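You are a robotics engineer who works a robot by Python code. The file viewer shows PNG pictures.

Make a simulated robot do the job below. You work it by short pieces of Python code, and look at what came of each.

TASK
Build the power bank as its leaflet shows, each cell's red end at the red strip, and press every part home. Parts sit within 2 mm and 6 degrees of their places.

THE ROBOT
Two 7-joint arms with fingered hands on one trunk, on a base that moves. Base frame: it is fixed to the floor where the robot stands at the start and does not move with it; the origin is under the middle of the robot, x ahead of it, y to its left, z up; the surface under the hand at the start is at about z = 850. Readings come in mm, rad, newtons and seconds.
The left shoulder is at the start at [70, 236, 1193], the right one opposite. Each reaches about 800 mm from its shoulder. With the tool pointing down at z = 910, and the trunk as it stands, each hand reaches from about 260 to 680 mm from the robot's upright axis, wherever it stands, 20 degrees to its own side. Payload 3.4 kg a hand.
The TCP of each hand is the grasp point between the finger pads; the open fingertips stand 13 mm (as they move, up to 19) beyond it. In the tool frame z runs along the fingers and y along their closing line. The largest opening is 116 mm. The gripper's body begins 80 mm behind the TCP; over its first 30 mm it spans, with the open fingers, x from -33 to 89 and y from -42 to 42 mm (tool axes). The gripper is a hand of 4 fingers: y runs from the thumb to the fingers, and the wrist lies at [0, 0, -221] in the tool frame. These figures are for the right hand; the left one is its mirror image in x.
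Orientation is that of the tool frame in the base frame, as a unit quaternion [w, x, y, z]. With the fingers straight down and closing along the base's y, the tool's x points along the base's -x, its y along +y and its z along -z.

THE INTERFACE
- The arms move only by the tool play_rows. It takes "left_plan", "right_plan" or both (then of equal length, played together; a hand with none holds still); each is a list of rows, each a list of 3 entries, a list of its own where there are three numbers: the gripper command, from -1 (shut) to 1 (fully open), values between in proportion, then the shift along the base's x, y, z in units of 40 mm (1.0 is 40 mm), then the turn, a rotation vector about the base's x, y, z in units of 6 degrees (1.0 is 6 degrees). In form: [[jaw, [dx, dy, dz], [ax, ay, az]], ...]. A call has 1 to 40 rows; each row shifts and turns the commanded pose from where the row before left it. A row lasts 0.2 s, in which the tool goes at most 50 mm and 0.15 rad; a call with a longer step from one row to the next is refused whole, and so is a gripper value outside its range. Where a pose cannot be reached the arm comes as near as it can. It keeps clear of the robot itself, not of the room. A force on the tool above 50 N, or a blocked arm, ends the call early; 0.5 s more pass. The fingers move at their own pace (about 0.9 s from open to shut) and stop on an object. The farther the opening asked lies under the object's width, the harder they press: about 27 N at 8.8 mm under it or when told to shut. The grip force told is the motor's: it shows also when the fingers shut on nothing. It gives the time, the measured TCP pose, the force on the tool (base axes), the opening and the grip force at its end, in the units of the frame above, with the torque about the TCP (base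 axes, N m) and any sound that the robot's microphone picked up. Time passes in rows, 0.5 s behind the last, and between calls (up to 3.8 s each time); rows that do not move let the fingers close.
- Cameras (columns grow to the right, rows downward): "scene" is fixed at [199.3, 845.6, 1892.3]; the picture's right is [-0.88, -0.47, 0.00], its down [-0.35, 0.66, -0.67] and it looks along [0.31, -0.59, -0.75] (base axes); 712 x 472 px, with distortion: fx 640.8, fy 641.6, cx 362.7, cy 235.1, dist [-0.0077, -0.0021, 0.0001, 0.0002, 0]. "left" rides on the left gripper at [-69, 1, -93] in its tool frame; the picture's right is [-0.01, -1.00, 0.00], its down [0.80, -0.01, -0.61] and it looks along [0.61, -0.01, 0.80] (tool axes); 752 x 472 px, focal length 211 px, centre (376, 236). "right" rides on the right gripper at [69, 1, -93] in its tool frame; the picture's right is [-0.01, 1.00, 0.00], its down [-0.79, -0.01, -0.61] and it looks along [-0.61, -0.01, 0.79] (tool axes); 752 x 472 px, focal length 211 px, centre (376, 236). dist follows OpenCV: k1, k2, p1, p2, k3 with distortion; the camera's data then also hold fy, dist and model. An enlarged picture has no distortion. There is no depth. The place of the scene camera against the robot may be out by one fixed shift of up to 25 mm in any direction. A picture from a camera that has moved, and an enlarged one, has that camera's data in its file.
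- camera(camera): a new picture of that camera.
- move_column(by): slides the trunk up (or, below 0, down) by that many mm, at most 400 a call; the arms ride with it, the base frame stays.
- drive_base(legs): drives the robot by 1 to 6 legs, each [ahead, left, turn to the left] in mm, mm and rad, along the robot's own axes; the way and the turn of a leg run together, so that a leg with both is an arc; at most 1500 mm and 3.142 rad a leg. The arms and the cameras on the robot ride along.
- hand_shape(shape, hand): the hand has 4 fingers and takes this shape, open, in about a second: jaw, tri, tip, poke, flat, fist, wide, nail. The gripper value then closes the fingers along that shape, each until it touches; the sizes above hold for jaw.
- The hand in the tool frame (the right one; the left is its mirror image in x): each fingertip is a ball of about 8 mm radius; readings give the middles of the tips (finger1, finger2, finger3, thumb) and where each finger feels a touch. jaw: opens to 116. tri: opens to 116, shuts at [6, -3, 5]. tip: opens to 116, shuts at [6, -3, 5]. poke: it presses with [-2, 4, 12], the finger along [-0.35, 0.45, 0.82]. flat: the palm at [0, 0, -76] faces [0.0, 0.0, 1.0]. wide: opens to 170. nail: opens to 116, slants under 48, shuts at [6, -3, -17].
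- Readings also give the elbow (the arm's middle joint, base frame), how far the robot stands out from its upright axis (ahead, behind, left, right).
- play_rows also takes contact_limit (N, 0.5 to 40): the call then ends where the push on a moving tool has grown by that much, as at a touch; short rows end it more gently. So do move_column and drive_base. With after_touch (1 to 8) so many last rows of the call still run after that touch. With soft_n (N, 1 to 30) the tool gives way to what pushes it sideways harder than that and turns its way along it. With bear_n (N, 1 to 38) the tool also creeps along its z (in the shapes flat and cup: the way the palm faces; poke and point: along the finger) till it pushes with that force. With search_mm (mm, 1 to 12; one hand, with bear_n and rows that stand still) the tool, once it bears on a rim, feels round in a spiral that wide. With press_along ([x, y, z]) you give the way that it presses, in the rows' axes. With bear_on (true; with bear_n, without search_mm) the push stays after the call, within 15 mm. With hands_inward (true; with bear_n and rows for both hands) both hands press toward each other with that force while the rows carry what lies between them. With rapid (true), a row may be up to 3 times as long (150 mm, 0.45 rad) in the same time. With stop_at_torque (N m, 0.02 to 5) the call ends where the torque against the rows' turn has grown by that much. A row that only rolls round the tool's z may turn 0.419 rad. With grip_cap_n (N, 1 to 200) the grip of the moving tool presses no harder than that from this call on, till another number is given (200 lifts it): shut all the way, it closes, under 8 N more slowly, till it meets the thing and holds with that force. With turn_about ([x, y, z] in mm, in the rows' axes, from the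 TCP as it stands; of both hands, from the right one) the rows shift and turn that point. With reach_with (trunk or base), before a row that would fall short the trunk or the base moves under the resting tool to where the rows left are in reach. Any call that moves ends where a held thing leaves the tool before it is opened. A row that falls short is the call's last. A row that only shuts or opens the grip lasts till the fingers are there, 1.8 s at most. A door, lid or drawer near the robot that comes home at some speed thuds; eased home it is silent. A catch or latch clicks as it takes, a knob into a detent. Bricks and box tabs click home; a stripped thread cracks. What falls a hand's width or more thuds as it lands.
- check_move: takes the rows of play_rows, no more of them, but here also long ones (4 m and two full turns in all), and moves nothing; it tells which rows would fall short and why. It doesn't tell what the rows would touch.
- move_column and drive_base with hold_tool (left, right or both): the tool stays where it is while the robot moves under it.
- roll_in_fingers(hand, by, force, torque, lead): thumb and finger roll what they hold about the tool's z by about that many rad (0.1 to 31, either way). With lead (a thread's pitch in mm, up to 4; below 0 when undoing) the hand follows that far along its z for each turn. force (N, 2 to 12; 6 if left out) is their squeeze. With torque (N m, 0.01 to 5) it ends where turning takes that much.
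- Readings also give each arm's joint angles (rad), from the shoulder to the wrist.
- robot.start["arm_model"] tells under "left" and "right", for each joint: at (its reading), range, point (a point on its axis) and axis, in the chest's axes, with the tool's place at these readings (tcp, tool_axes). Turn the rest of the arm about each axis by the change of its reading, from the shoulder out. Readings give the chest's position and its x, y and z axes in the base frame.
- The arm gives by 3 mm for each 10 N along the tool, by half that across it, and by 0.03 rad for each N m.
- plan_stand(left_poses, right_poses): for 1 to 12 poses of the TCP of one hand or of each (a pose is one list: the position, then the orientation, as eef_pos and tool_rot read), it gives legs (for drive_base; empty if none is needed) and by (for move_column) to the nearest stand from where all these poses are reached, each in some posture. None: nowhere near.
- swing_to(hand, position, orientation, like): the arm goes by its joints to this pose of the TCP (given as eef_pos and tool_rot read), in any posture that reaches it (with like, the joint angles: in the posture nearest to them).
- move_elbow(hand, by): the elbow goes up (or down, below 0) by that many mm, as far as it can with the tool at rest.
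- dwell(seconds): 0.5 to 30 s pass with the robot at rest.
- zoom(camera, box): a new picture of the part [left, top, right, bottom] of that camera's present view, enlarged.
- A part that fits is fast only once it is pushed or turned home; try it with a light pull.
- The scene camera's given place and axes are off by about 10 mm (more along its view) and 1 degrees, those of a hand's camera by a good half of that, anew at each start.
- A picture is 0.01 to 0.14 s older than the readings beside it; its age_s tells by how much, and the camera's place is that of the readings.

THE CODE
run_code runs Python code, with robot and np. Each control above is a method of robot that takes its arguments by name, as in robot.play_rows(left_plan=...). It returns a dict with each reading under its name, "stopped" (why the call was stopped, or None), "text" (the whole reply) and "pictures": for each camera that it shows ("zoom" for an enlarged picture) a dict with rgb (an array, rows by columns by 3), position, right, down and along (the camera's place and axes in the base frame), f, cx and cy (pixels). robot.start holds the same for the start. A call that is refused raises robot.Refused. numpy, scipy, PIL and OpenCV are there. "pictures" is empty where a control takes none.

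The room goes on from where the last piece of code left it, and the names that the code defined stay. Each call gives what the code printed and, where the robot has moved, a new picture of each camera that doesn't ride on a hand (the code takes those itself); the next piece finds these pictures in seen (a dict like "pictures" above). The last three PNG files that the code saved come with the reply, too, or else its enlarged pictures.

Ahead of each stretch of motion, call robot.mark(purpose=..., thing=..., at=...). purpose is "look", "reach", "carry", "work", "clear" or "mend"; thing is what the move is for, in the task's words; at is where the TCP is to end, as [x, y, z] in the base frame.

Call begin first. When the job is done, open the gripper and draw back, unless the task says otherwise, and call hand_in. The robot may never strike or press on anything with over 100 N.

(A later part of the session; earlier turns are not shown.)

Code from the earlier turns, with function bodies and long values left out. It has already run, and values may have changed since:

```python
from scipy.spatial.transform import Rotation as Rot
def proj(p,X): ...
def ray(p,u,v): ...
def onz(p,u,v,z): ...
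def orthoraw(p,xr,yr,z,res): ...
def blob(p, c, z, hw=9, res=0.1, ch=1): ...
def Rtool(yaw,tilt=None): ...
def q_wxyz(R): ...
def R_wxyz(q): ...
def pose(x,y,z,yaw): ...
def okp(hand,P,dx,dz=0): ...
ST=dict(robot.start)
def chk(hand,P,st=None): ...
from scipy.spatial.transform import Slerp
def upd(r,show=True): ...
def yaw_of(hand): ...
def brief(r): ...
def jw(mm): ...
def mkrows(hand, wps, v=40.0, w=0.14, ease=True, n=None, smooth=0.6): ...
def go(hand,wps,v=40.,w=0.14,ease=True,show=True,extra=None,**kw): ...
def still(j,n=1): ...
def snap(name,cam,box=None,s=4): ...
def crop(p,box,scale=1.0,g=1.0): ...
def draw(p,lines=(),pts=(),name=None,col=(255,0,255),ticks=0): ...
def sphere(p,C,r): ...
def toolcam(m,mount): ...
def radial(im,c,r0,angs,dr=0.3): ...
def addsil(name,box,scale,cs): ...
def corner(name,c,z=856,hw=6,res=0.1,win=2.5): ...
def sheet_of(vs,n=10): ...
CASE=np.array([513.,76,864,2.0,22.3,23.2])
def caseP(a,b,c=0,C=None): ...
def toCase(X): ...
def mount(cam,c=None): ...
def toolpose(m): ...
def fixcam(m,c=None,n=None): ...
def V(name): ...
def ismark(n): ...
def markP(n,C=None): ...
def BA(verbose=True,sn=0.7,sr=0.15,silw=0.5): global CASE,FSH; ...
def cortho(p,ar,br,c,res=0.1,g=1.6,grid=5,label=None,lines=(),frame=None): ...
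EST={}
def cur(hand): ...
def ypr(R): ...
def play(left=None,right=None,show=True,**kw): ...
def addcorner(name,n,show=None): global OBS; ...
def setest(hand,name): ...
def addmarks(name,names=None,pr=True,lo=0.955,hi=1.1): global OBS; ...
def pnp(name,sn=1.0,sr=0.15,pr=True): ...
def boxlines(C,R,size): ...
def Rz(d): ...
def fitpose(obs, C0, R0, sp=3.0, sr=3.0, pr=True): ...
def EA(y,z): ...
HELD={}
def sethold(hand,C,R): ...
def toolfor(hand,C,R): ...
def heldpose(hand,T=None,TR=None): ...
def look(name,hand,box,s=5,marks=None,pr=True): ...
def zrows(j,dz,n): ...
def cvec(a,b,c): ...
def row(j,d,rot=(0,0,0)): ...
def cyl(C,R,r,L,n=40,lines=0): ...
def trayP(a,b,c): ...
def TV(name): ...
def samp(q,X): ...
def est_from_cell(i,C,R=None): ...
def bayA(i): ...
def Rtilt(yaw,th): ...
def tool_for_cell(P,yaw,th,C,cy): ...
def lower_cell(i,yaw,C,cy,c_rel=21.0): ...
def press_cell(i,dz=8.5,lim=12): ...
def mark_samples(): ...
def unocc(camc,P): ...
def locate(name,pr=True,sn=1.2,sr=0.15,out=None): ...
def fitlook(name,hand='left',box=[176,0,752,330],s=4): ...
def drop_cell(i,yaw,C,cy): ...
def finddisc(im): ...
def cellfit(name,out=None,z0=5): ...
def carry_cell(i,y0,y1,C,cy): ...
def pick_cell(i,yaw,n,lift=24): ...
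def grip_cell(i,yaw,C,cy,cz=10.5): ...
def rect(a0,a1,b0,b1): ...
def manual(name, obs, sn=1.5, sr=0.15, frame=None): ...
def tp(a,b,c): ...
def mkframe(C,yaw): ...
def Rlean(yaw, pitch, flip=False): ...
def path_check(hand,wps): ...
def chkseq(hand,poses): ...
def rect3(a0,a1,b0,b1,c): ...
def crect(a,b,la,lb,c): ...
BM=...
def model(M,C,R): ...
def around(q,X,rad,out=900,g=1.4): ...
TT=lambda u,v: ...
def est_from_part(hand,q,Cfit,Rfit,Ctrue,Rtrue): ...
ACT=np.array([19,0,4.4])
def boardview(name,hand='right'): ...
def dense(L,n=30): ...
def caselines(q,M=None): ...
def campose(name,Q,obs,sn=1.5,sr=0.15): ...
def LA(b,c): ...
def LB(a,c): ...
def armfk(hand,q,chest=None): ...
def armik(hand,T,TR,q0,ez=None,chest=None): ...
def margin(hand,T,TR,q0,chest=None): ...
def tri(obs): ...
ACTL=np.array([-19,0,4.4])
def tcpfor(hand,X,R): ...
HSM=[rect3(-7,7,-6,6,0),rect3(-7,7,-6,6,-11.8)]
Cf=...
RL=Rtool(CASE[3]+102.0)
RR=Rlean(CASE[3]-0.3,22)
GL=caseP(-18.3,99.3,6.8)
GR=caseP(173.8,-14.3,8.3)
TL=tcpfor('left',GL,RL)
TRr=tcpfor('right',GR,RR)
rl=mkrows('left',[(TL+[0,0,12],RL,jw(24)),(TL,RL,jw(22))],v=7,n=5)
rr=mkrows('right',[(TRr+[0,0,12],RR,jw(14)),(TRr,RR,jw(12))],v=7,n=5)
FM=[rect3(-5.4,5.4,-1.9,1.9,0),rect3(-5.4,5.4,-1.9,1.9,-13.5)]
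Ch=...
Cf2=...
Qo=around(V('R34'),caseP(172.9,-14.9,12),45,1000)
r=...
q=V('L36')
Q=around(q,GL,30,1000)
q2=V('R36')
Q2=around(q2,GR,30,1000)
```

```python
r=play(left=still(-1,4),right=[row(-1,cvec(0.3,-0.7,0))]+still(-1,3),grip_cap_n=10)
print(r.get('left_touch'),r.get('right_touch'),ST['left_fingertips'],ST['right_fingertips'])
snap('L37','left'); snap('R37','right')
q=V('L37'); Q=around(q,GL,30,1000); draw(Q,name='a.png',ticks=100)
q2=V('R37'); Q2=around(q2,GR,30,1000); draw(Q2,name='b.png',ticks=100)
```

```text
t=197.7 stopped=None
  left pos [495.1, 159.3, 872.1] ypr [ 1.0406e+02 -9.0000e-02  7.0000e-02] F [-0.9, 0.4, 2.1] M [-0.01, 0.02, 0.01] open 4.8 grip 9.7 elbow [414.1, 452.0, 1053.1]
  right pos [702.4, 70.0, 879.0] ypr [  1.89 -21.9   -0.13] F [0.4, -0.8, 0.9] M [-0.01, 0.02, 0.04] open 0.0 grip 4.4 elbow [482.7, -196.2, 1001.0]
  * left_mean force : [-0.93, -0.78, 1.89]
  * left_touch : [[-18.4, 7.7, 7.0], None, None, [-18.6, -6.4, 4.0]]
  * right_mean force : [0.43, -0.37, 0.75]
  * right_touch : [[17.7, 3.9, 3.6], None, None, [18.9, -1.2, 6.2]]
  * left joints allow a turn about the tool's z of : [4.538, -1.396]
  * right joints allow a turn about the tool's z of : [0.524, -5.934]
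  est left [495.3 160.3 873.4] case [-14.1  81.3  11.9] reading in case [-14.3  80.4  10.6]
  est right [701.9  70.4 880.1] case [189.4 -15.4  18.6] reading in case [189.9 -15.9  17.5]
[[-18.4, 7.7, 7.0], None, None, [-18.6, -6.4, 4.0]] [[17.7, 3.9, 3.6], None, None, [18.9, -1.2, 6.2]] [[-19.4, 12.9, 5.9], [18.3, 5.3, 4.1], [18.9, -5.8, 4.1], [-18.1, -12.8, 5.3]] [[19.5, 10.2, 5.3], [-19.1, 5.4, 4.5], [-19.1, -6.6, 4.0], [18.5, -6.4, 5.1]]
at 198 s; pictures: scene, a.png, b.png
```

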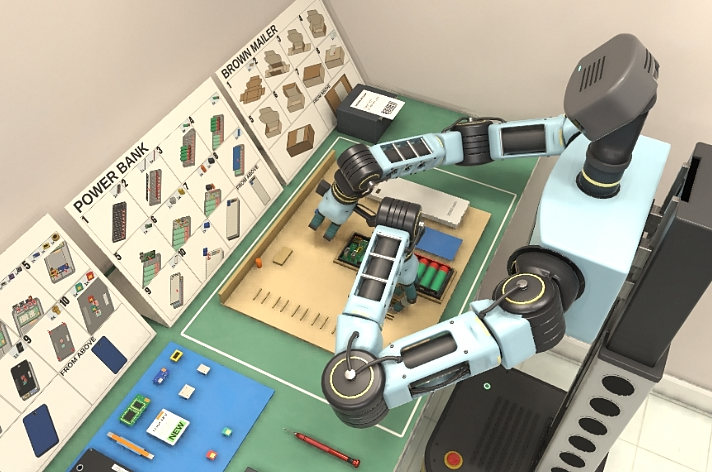

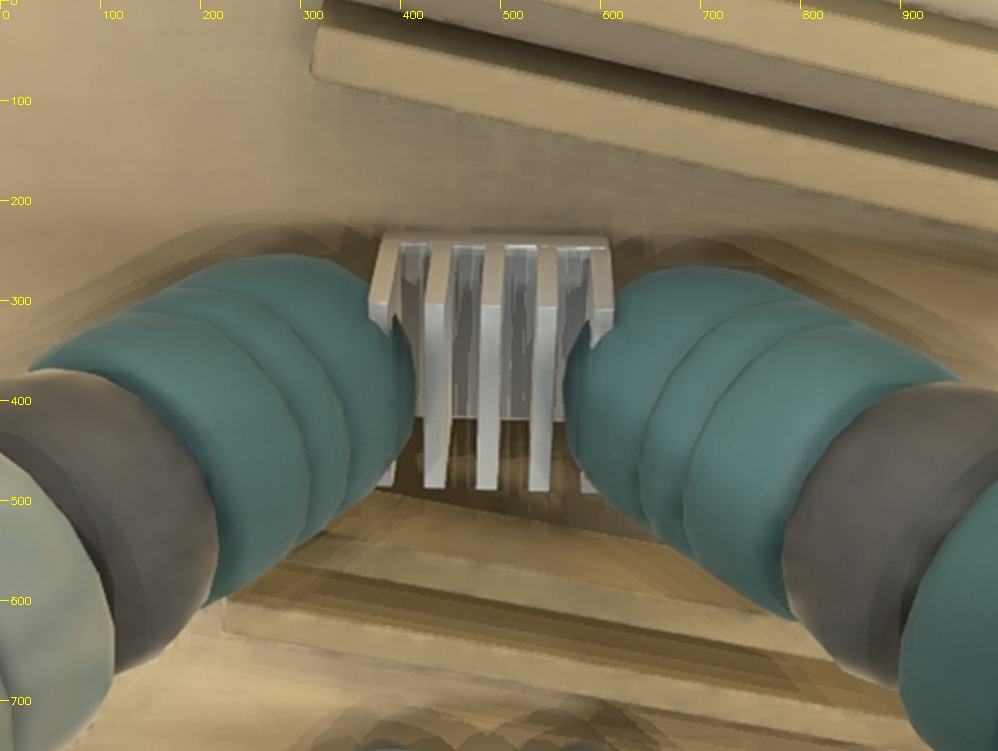

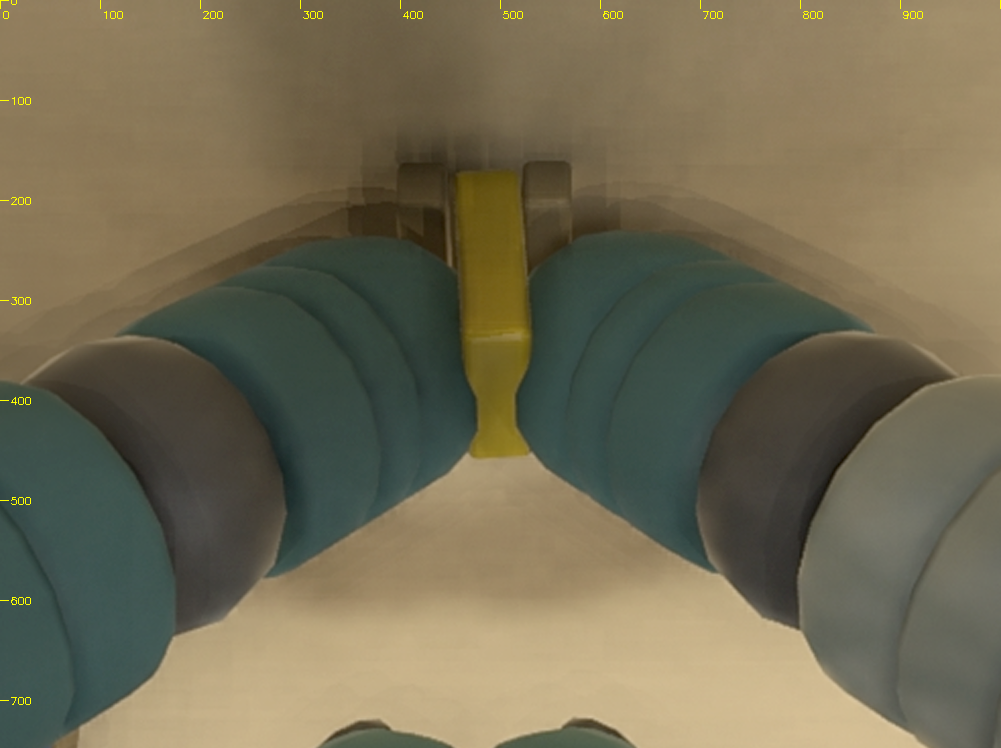

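```python
robot.mark(purpose='carry',thing='heat sink and fuse',at=[float(x) for x in tcpfor('left',caseP(101.5,-21.8,19),Rtool(181.9))])
up=zrows(-1,2,1)+zrows(-1,4,1)+zrows(-1,6,1)
r=play(left=up,right=up)
snap('L38','left'); snap('R38','right')
q=V('L38'); Q=around(q,q['T']+q['TR'].apply(ACTL),30,1000); draw(Q,name='a.png',ticks=100)
q2=V('R38'); Q2=around(q2,q2['T']+q2['TR'].apply(ACT),30,1000); draw(Q2,name='b.png',ticks=100)
print(ST['left_fingertips'],ST['right_fingertips'])
```

```text
t=198.8 stopped=None
  left pos [496.1, 159.2, 884.1] ypr [ 1.0406e+02 -1.6000e-01 -2.0000e-02] F [0.2, 0.5, -0.7] M [0.03, 0.04, 0.0] open 5.0 grip 10.0 elbow [417.4, 450.7, 1053.1]
  right pos [702.0, 70.1, 893.1] ypr [  1.77 -21.9   -0.11] F [0.4, -0.2, -0.3] M [-0.01, 0.01, 0.01] open 0.0 grip 4.1 elbow [487.2, -193.5, 1007.5]
  * left_touch : [[-18.9, 7.0, 4.9], None, None, [-17.7, -6.9, 5.0]]
  * right_touch : [[18.5, 4.1, 4.5], None, None, [18.1, 0.7, 5.6]]
  * left joints allow a turn about the tool's z of : [4.538, -1.396]
  * right joints allow a turn about the tool's z of : [0.524, -5.934]
  est left [495.3 160.3 885.4] case [-14.1  81.3  23.9] reading in case [-13.3  80.2  22.6]
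  est right [701.9  70.4 892.1] case [189.4 -15.4  30.6] reading in case [189.5 -15.7  31.6]
[[-19.4, 12.9, 5.9], [18.3, 5.3, 4.1], [18.9, -5.8, 4.1], [-18.1, -12.8, 5.3]] [[19.5, 10.2, 5.3], [-19.1, 5.4, 4.5], [-19.1, -6.6, 4.0], [18.5, -6.4, 5.1]]
at 199 s; pictures: scene, a.png, b.png
```

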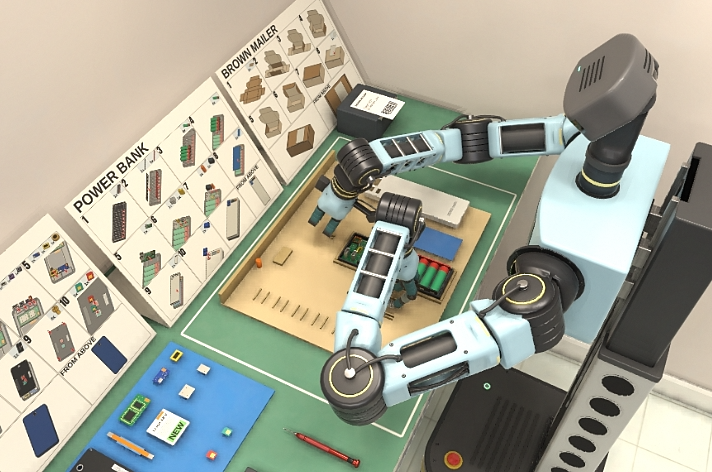

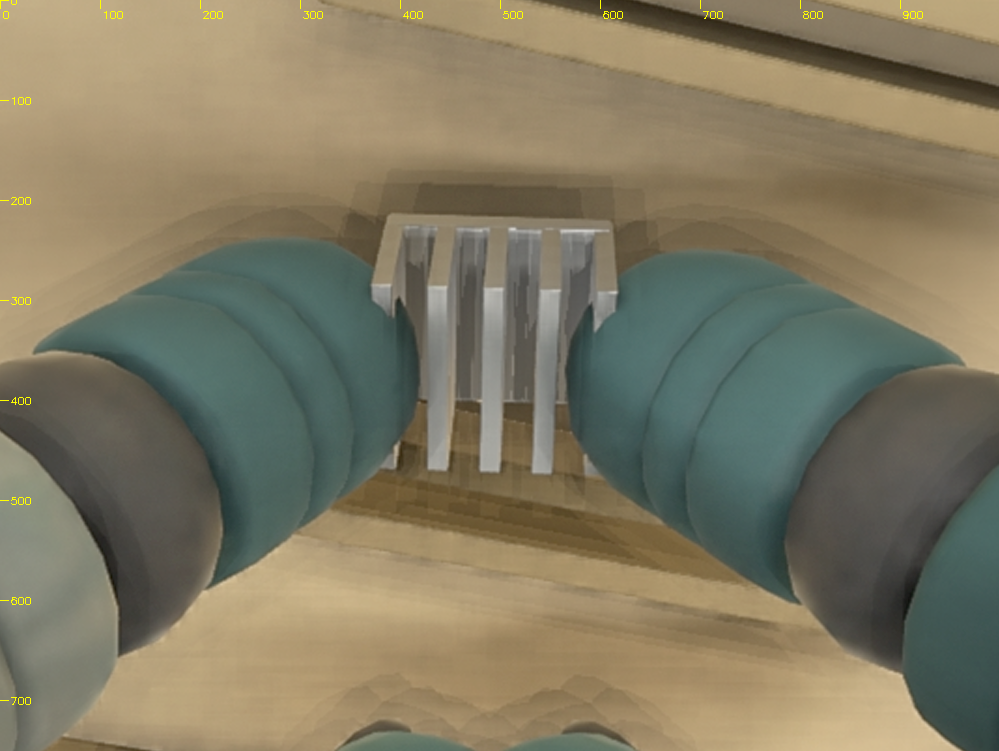

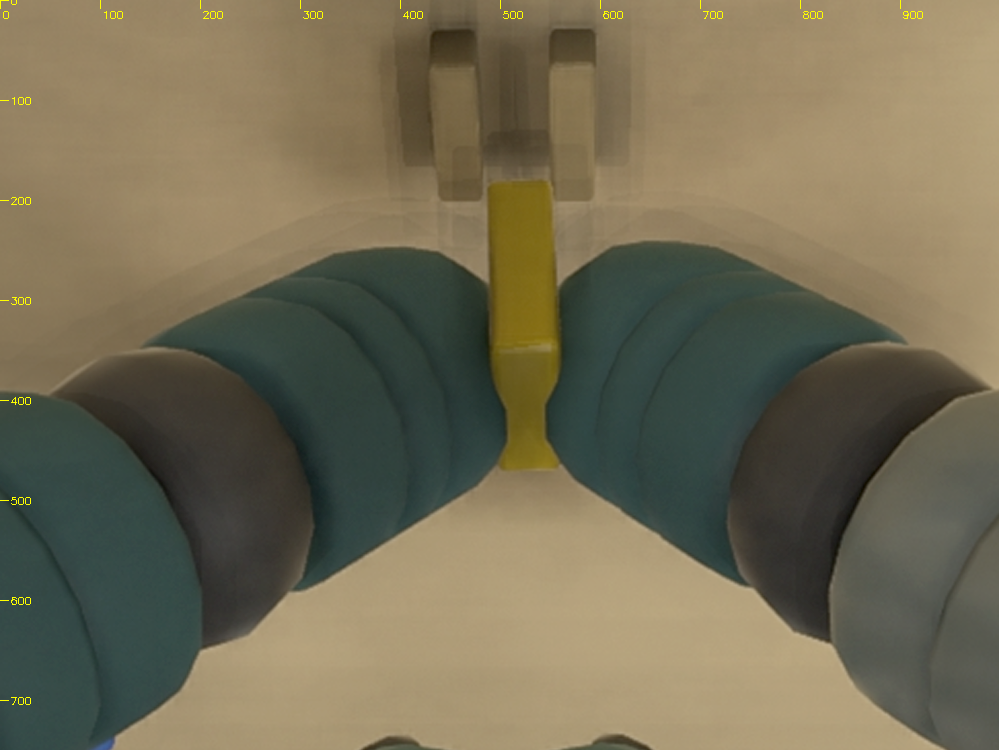

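```python
Rh0=Rz(CASE[3]+12); Ch0=Q['T']+Q['TR'].apply(ACTL)+[0,0,1.5]
Ch,Rh=fitpose([(Q,(-7,6,0),(372,284)),(Q,(7,6,0),(617,292)),(Q,(7,-6,0),(604,475)),(Q,(-7,-6,0),(376,468)),(Q,(-7,6,-11.8),(388,213)),(Q,(7,6,-11.8),(612,220))],Ch0,Rh0,sp=1.0,sr=3)
HELD['left']=(Q['TR'].inv().apply(Ch-Q['T']),Q['TR'].inv()*Rh); print(HELD['left'][0])
Cf0=Q2['T']+Q2['TR'].apply(ACT)+[0,0,2.3]
Cf2,Rf2=fitpose([(Q2,(-5.4,-2,0),(491,345)),(Q2,(-5.4,2,0),(559,344)),(Q2,(5.4,2,0),(560,469)),(Q2,(5.4,-2,0),(498,470)),(Q2,(-5.4,-2,-13.5),(488,181)),(Q2,(-5.4,2,-13.5),(551,180))],Cf0,Rz(CASE[3]),sp=1.0,sr=2)
HELD['right']=(Q2['TR'].inv().apply(Cf2-Q2['T']),Q2['TR'].inv()*Rf2); print(HELD['right'][0],toCase(Cf2)-toCase(Cf0))
TL,RL=toolfor('left',caseP(101.5,-21.8,36),Rz(CASE[3]+90)); TRr,RR=toolfor('right',caseP(101,-135,80),Rz(CASE[3]+90))
print(toCase(TL),ypr(RL),toCase(TRr),ypr(RR))
print(margin('left',TL,RL,np.array(ST['left_joint angles'])),margin('right',TRr,RR,np.array(ST['right_joint angles'])))
```

```text
pos(case) [-18.14  98.29  18.32] ypr(case) [11.87 -2.79 -1.79] sd [0.11 0.24 0.5  0.75 0.73 0.53]
 res [-0.03  0.01 -0.02  0.04  0.03 -0.1  -0.02 -0.07 -0.08  0.04  0.11  0.07]
[-19.08421317   0.45489324   3.22995032]
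pos(case) [176.19 -12.41  22.89] ypr(case) [ 0.17  0.01 -1.65] sd [0.5  0.08 0.49 0.63 0.75 0.75]
 res [ 0.09 -0.03 -0.05  0.03 -0.05  0.05  0.1  -0.    0.06 -0.05 -0.12  0.01]
[17.80866982  1.64482715  2.17926587] [0.27729482 1.64883023 0.20216916]
[120.67714822 -21.1189535   38.57290908] [-177.88506064   -1.88674923    2.88372542] [ 102.94588017 -119.30484075   88.63011606] [ 91.05364348 -21.93984583   1.66652293]
(np.float64(0.234), array([ 1.35,  0.42, -1.27,  1.62, -1.71,  1.75,  2.77]), array([ 493.,  334., 1062.])) (np.float64(0.526), array([ 1.43,  0.65, -1.27,  1.78, -1.43,  1.48,  1.09]), array([ 466., -369., 1086.]))
at 199 s; pictures: none, as the robot has not moved
```

```python
pl,Rl=cur('left'); pr,Rr=cur('right')
robot.mark(purpose='carry',thing='heat sink',at=[float(x) for x in toolfor('left',caseP(101.5,-21.8,20.5),Rz(CASE[3]+90))[0]])
def between(R0,R1,t): return Slerp([0,1],Rot.concatenate([R0,R1]))([t])[0]
rr=mkrows('right',[(pr+[-2,-10,22],between(Rr,RR,0.1),None),(TRr,RR,None)],v=25,w=0.14)
rl=mkrows('left',[(pl+[3,0,26],between(Rl,RL,0.15),None),(TL+[-12,12,13],between(Rl,RL,0.92),None),(TL,RL,None)],v=17,w=0.11)
print(len(rr),len(rl))
r=play(left=rl,right=rr)
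snap('L39','left'); snap('R39','right')
q=V('L39'); Cq,Rq=heldpose('left',q['T'],q['TR']); print(toCase(Cq))
B0=caseP(109.2,0,4.6); RB=Rz(CASE[3])
Q=around(q,caseP(105,-10,12),45,1300); draw(Q,model(BM,B0,RB)+model(HSM,Cq,Rq)+caselines(Q),name='a.png',ticks=100)
q2=V('R39'); Q2=around(q2,caseP(105,-10,12),45,1200); draw(Q2,model(BM,B0,RB)+model(HSM,Cq,Rq)+caselines(Q2),name='b.png',ticks=100)
```

```text
13 15
t=203.2 stopped=None
  left pos [634.4, 60.0, 901.8] ypr [-178.2    -1.54    2.96] F [0.6, -0.2, -1.1] M [0.01, 0.0, 0.02] open 5.1 grip 9.8 elbow [491.6, 335.7, 1067.9]
  right pos [619.3, -36.7, 949.3] ypr [ 90.83 -22.35   1.65] F [-0.5, 0.9, -0.7] M [-0.01, 0.01, 0.03] open 0.0 grip 4.2 elbow [467.3, -340.8, 1015.3]
  * left_touch : [[-19.6, 6.8, 4.4], None, None, [-17.8, -6.7, 4.9]]
  * right_touch : [[17.8, 2.9, 4.8], None, None, [18.3, -0.8, 4.8]]
  * left joints allow a turn about the tool's z of : [5.76, -0.175]
  * right joints allow a turn about the tool's z of : [1.92, -4.014]
  est left [633.4  62.4 900. ] case [120.7 -21.1  38.6] reading in case [121.6 -23.6  40.3]
  est right [619.  -36.3 950.1] case [ 102.9 -119.3   88.6] reading in case [ 103.2 -119.7   87.8]
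[103.15593938 -22.96792469  37.5769348 ]
at 203 s; pictures: scene, a.png, b.png
```

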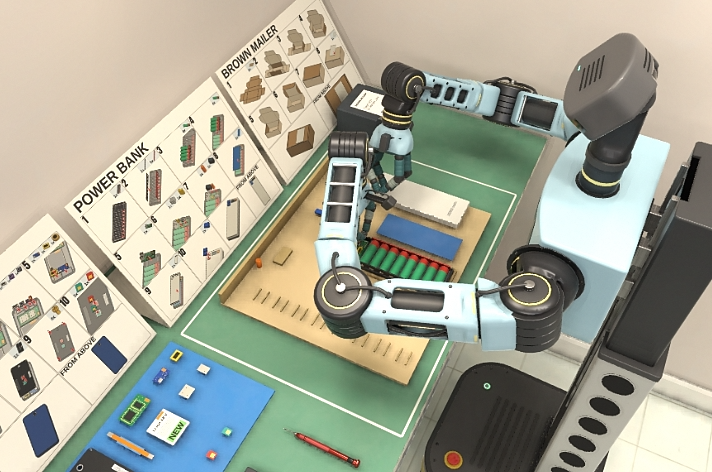

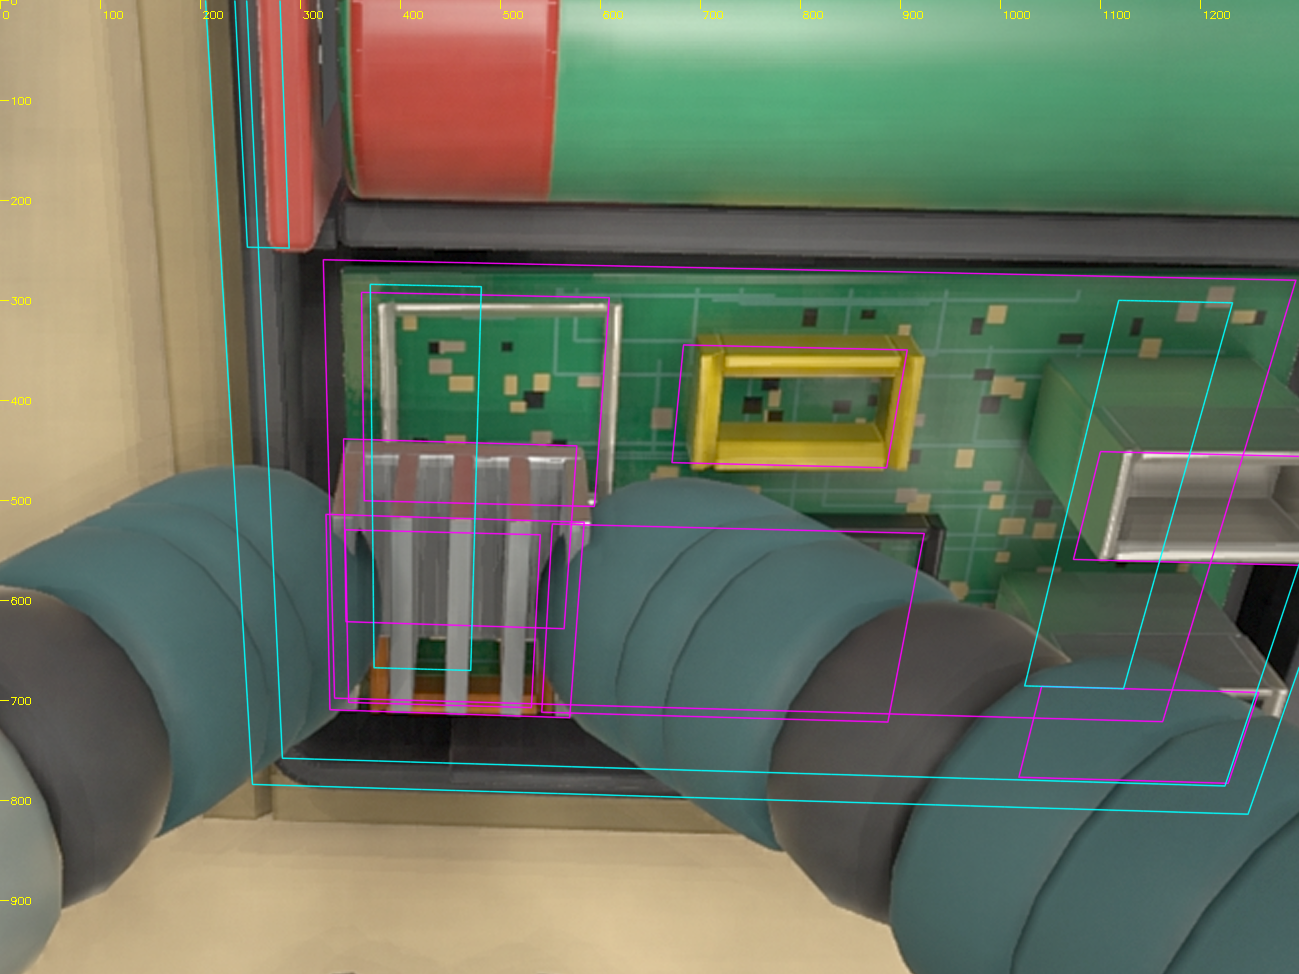

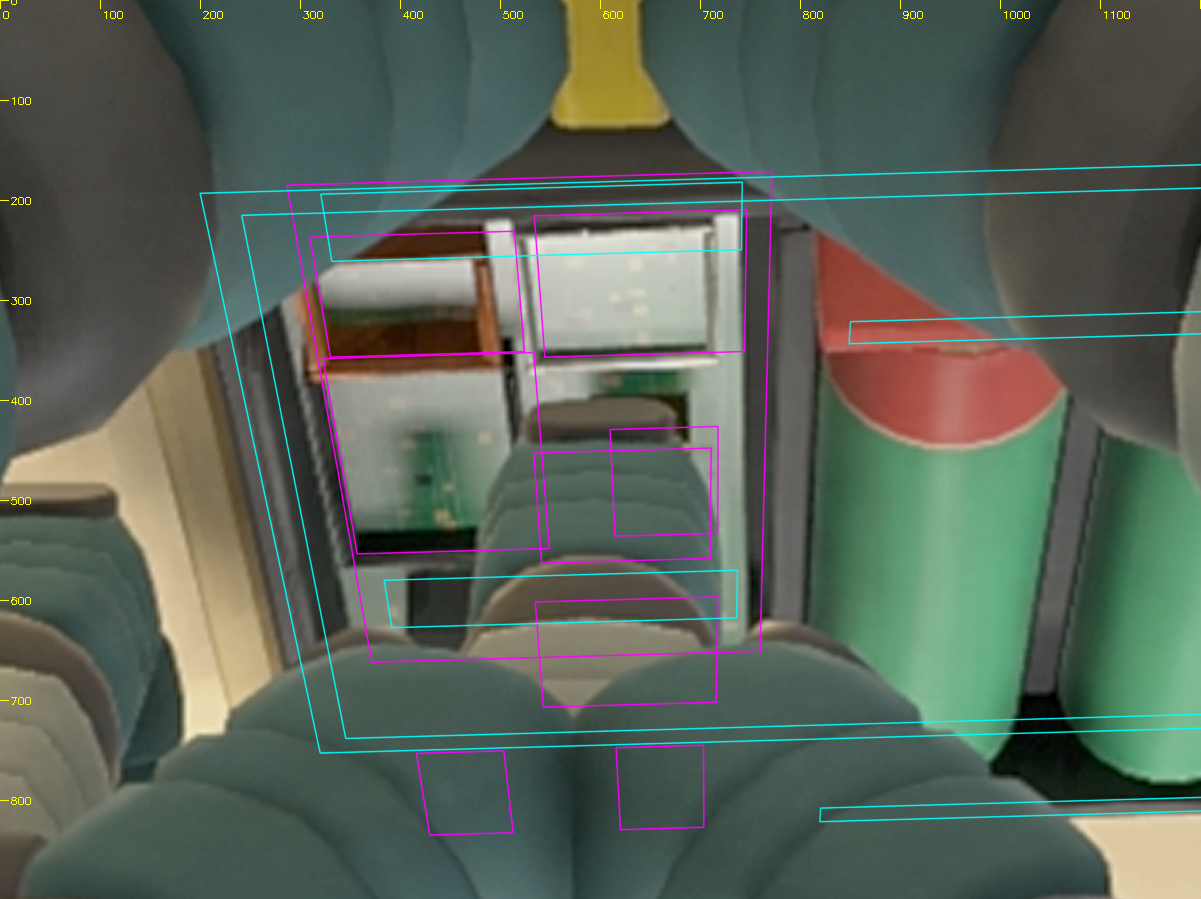

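```python
A=crop(Q,[300,240,700,580],3,1.0); draw(A,name='a.png',ticks=100)
obs=[(Q,(-17,-33,0),(342,268)),(Q,((-17,-33,0),(-17,33,0)),(1250,281)),(Q,(-13.1,-8.3,4.5),(698,353)),(Q,(-13.1,6.7,4.5),(922,357)),(Q,(-4.9,-8.3,4.5),(690,470)),(Q,(-4.9,6.7,4.5),(908,472)),
 (Q,(-15.2,-30.3,1.2),(378,303)),(Q,(-15.2,-13.3,1.2),(623,304)),(Q,(-11.5,15.9,18.7),(1122,450)),(Q,(-4.5,15.9,18.7),(1098,560)),(Q,(4.5,30.1,18.7),(1288,689)),(Q,(0.5,10.6,3),(945,527)),(Q,(15.45,-31.55,3.5),(368,712))]
Cb,Rb=fitpose(obs,B0,RB,sp=2,sr=0.4)
draw(Q,model(BM,Cb,Rb),name='b.png')
```

```text
pos(case) [109.4    1.35   4.94] ypr(case) [ 0.72 -0.36 -0.09] sd [0.11 0.07 0.26 0.32 0.33 0.16]
 res [ 0.16 -0.16  0.22 -0.21  0.14 -0.23  0.25 -0.03  0.1   0.15  0.08 -0.01
  0.04 -0.2  -0.04 -0.03 -0.1   0.1   0.01  0.24 -0.14  0.08 -0.65 -0.
 -0.03]
at 203 s; pictures: a.png, b.png
```

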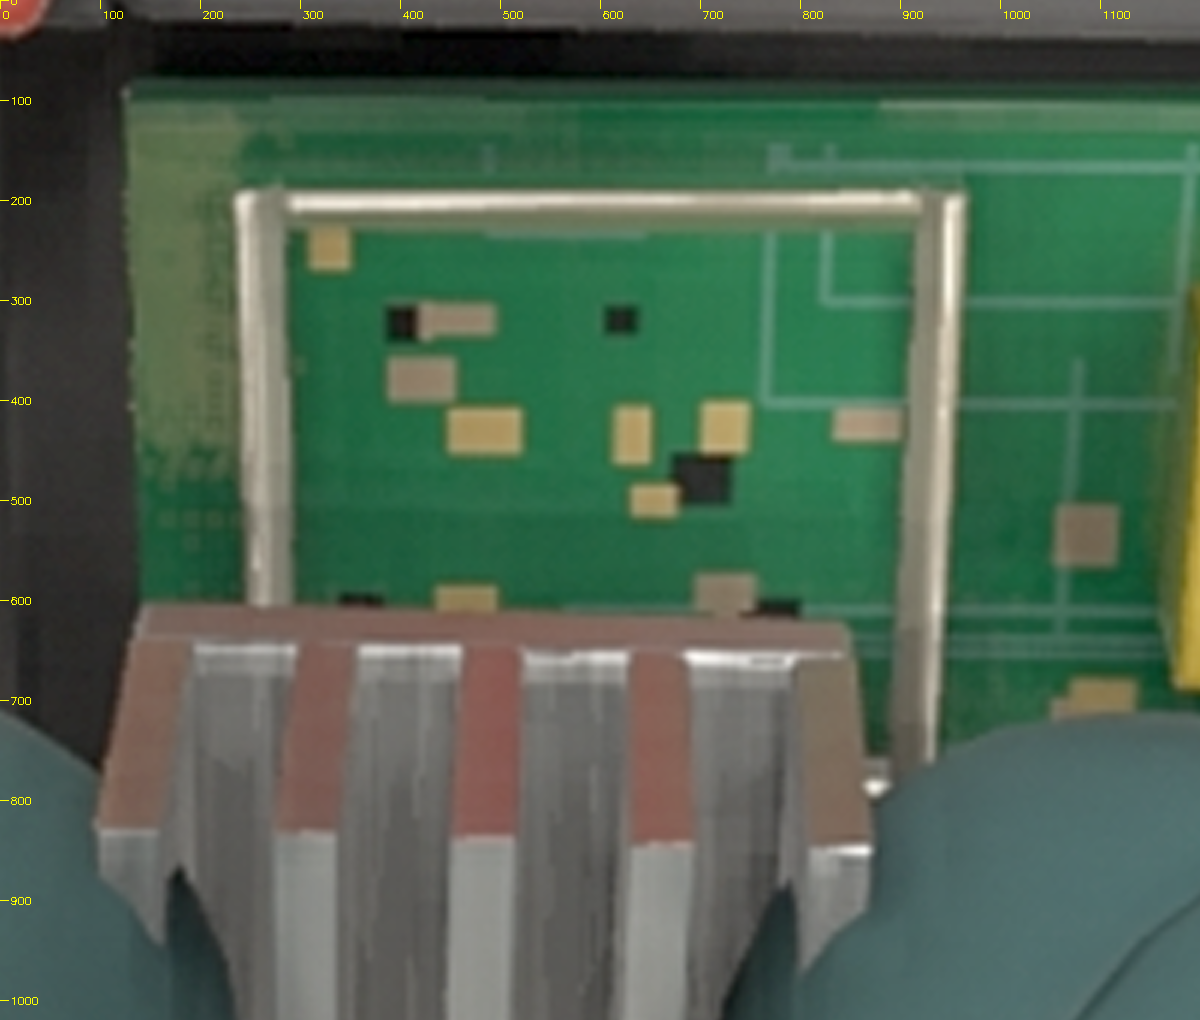

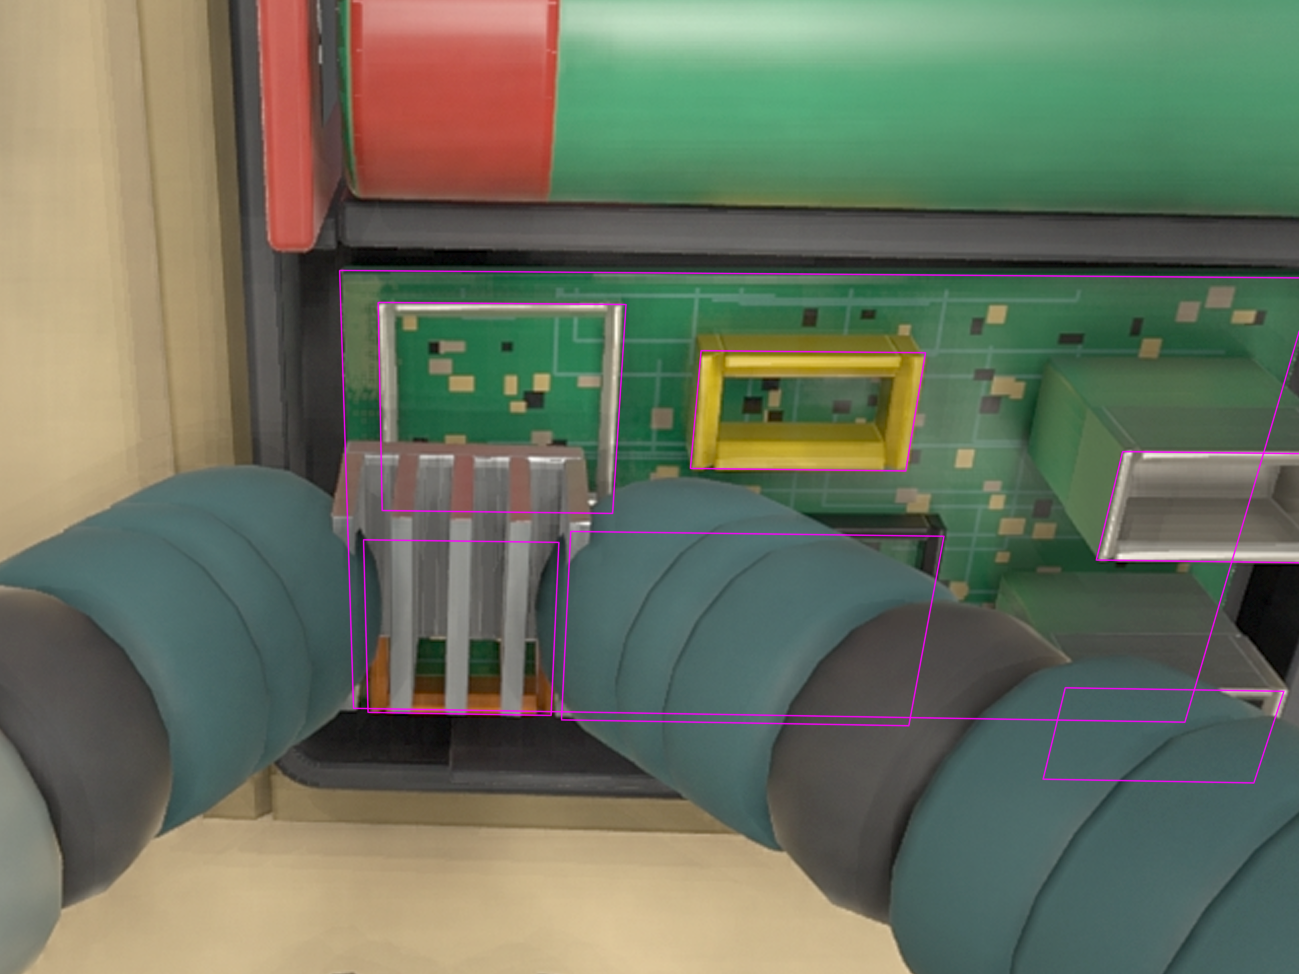

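```python
def onboard(q,uv,Cb,Rb,w=0):
    n=Rb.apply([0,0,1]); d=ray(q,*uv); t=((Cb+n*w-q['position'])@n)/(d@n); return Rb.inv().apply(q['position']+t*d-Cb)
for uv,w in [((289,229),0.6),((917,232),0.6),((293,600),0.6),((892,755),0.3),((875,760),0),((875,797),1.2),((236,192),1.2),((966,194),1.2)]: print(uv,np.round(onboard(A,uv,Cb,Rb,w),2))
Ch,Rh=fitpose([(A,(-7,6,0),(97,829)),(A,(7,6,0),(873,849)),(Q,(7,-6,0),(571,717)),(Q,(-7,-6,0),(333,710)),(A,(-7,6,-11.8),(143,603)),(A,(7,6,-11.8),(847,623))],Cq,Rq,sp=0.7,sr=2)
print('base centre in board frame',Rb.inv().apply(Ch+Rh.apply([0,0,-11.8])-Cb),(Rb.inv()*Rh).as_euler('ZYX',degrees=True))
print('old',Rb.inv().apply(Cq+Rq.apply([0,0,-11.8])-Cb),(Rb.inv()*Rq).as_euler('ZYX',degrees=True))
```

```text
(289, 229) [-14.11 -29.1    0.6 ]
(917, 232) [-14.16 -14.6    0.6 ]
(293, 600) [ -5.33 -29.12   0.6 ]
(892, 755) [ -1.51 -14.46   0.3 ]
(875, 760) [ -1.26 -14.85   0.  ]
(875, 797) [ -0.78 -14.87   1.2 ]
(236, 192) [-15.1  -30.27   1.2 ]
(966, 194) [-15.19 -13.57   1.2 ]
pos(case) [103.26 -22.71  37.44] ypr(case) [89.26  0.3  -0.34] sd [0.21 0.08 0.45 0.7  0.73 0.52]
 res [ 0.03  0.09  0.09 -0.04 -0.13 -0.11 -0.05  0.   -0.02  0.07  0.09 -0.01]
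base centre in board frame [ -6.23851387 -24.07509504  20.70463838] [8.85442693e+01 2.20630051e-01 2.26867491e-02]
old [ -6.37348406 -24.28935783  20.84172563] [8.89218068e+01 1.27736737e-02 1.51798316e-01]
at 203 s; pictures: none, as the robot has not moved
```

```python
HELD['left']=(Q['TR'].inv().apply((Ch+Cq)/2-Q['T']),Q['TR'].inv()*between(Rh,Rq,0.5))
B0=caseP(109.2,0,4.6); RB=Rz(CASE[3]+0.6)
def bP(u,v,w): return B0+RB.apply([u,v,w])
def toB(X): return RB.inv().apply(np.array(X)-B0)
est_from_part('left',Q,Cb,Rb,B0,RB)
TL,RL=toolfor('left',bP(-7.77,-21.83,11.8+7),RB*Rz(90))
r=go('left',[(TL+[0,0,5],RL,None),(TL,RL,None)],v=7,contact_limit=2.5)
snap('L40','left'); snap('R40','right')
q=V('L40'); Cq,Rq=heldpose('left',q['T'],q['TR']); print(toB(Cq))
Q=around(q,bP(-5,-8,6),40,1300); draw(Q,model(BM,B0,RB)+model(HSM,Cq,Rq),name='a.png',ticks=100)
q2=V('R40'); Q2=around(q2,bP(-5,-20,6),25,1000); draw(Q2,name='b.png',ticks=100)
```

```text
t=204.6 stopped=None
  left pos [632.5, 64.0, 886.7] ypr [-176.72   -1.69    3.05] F [-0.2, -0.6, 0.3] M [0.0, -0.01, 0.0] open 4.3 grip 9.8 elbow [491.3, 341.4, 1063.3]
  right pos [618.2, -37.5, 948.5] ypr [ 90.76 -22.44   1.58] F [0.0, -0.2, 0.2] M [0.02, 0.03, 0.02] open 0.0 grip 4.3 elbow [463.8, -338.5, 1017.3]
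  * left_touch : [[-18.8, 5.6, 5.0], None, None, [-18.3, -8.1, 5.1]]
  * right_touch : [[17.8, 2.8, 5.3], None, None, [17.2, -0.6, 4.5]]
  * left joints allow a turn about the tool's z of : [5.76, -0.175]
  est left [633.5  62.4 887.5] case [120.8 -21.1  26. ] reading in case [119.8 -19.5  25.2]
[ -9.20050425 -20.16936419  17.23906348]
at 205 s; pictures: scene, a.png, b.png
```

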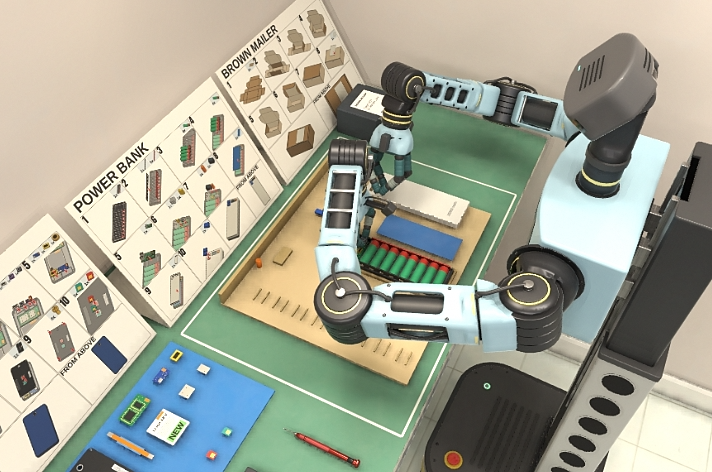

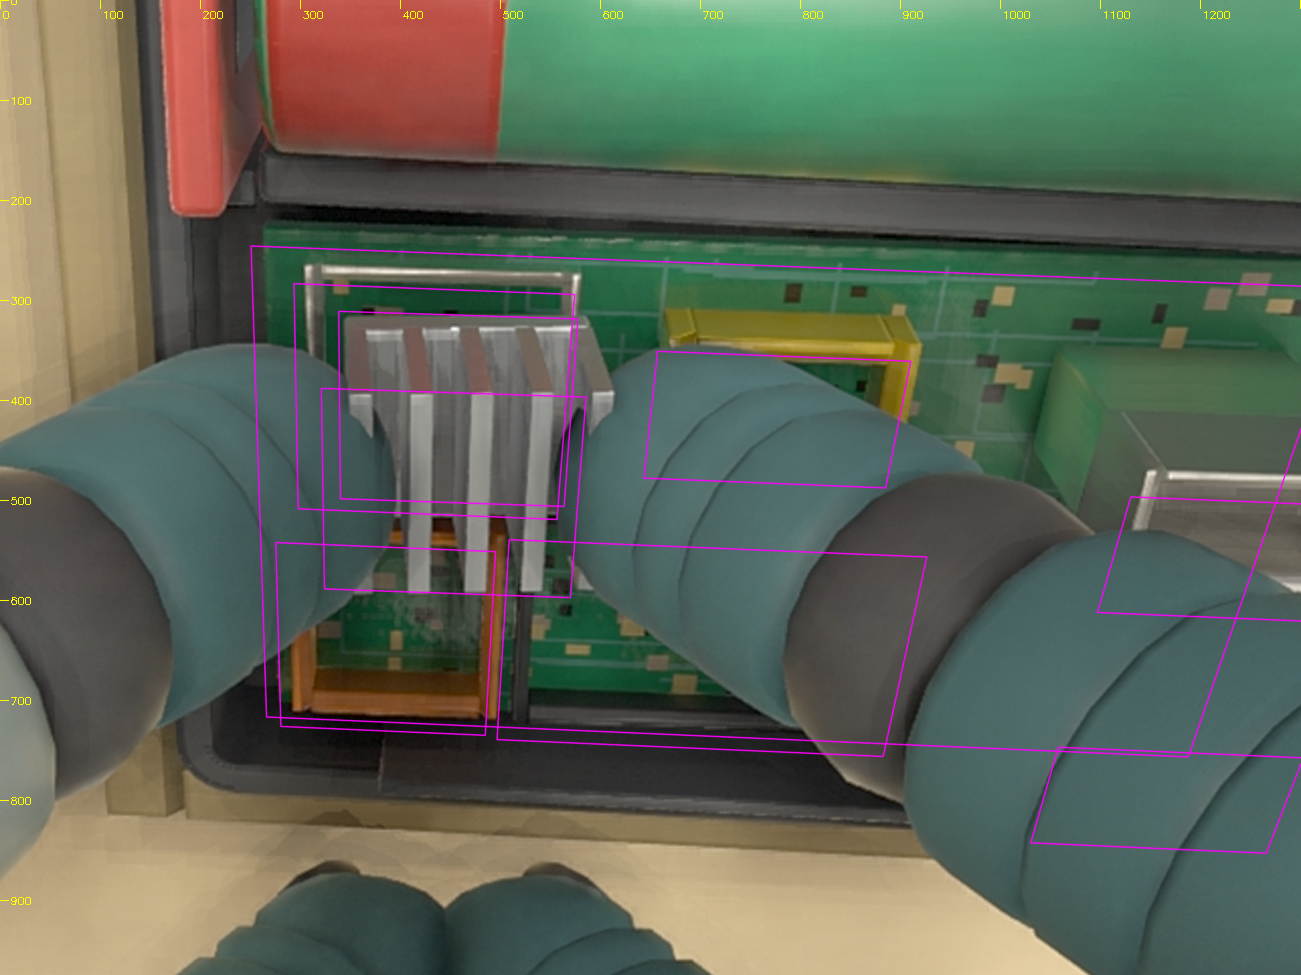

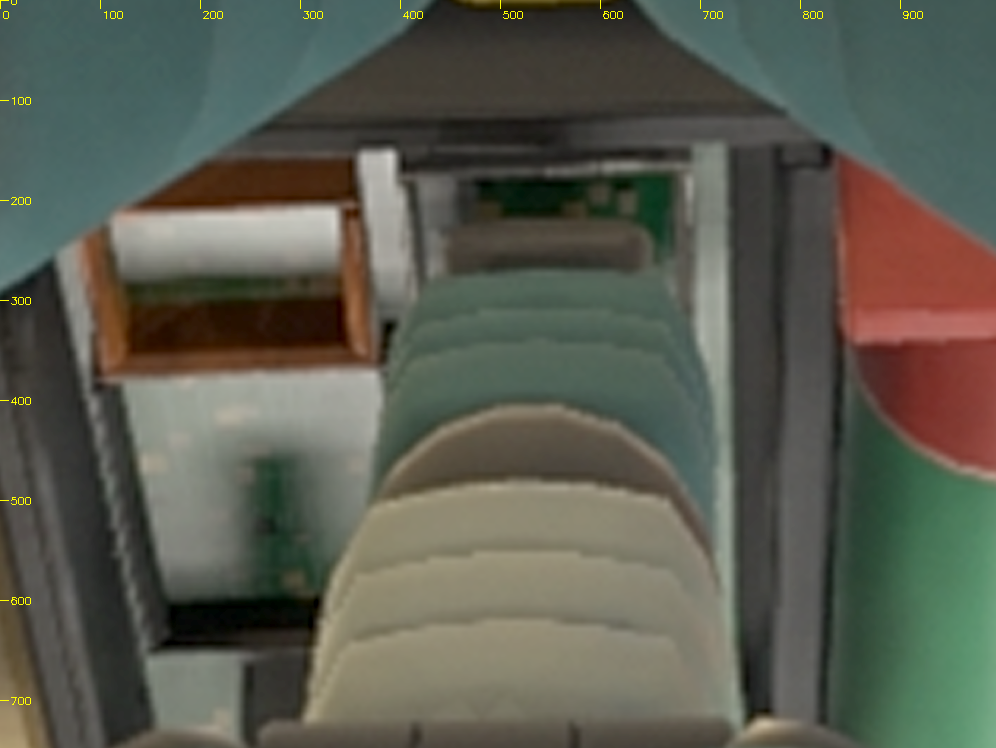

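```python
print(ST['left_fingertips'])
obs=[(Q,(-17,-33,0),(264,226)),(Q,((-17,-33,0),(-17,33,0)),(1250,264)),(Q,(-13.1,-8.3,4.5),(670,334)),(Q,(-13.1,6.7,4.5),(921,343)),
 (Q,(-15.15,-30.27,1.2),(304,264)),(Q,(-15.15,-13.57,1.2),(581,273)),(Q,(-11.5,15.9,18.7),(1146,470)),(Q,(15.45,-31.55,3.5),(292,712)),(Q,(15.45,-17.25,3.5),(498,719))]
Cb,Rb=fitpose(obs,B0,RB,sp=2,sr=0.3)
A=crop(Q,[280,240,680,620],3,1.0); draw(A,name='a.png',ticks=100)
Ch,Rh=fitpose([(Q,(-7,6,0),(349,394)),(Q,(7,6,0),(614,391)),(Q,(7,-6,0),(600,589)),(Q,(-7,-6,0),(350,593)),(Q,(-7,6,-11.8),(345,317)),(Q,(7,6,-11.8),(587,316))],Cq,Rq,sp=1,sr=6)
print('base centre in board frame',Rb.inv().apply(Ch+Rh.apply([0,0,-11.8])-Cb),(Rb.inv()*Rh).as_euler('ZYX',degrees=True))
draw(Q,model(BM,Cb,Rb)+model(HSM,Ch,Rh),name='b.png')
```

```text
[[-19.3, 10.7, 4.9], [18.3, 5.3, 4.1], [18.9, -5.8, 4.1], [-18.7, -14.1, 5.5]]
pos(case) [108.18   0.67   3.96] ypr(case) [ 0.69 -0.18 -0.02] sd [0.13 0.06 0.29 0.28 0.26 0.14]
 res [ 0.08 -0.06  0.06  0.01  0.16 -0.12  0.13 -0.13 -0.08 -0.05 -0.15  0.04
 -0.15  0.03  0.09  0.12 -0.02]
pos(case) [100.07 -18.73  21.85] ypr(case) [91.51  4.91 -0.73] sd [0.25 0.08 0.52 0.75 0.78 0.55]
 res [ 0.01  0.08  0.05  0.04  0.11 -0.14 -0.12 -0.1  -0.11  0.04  0.08  0.07]
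base centre in board frame [ -8.1601154  -20.31289362   6.15290428] [90.83638932  4.88486692 -0.55357089]
at 205 s; pictures: a.png, b.png
```

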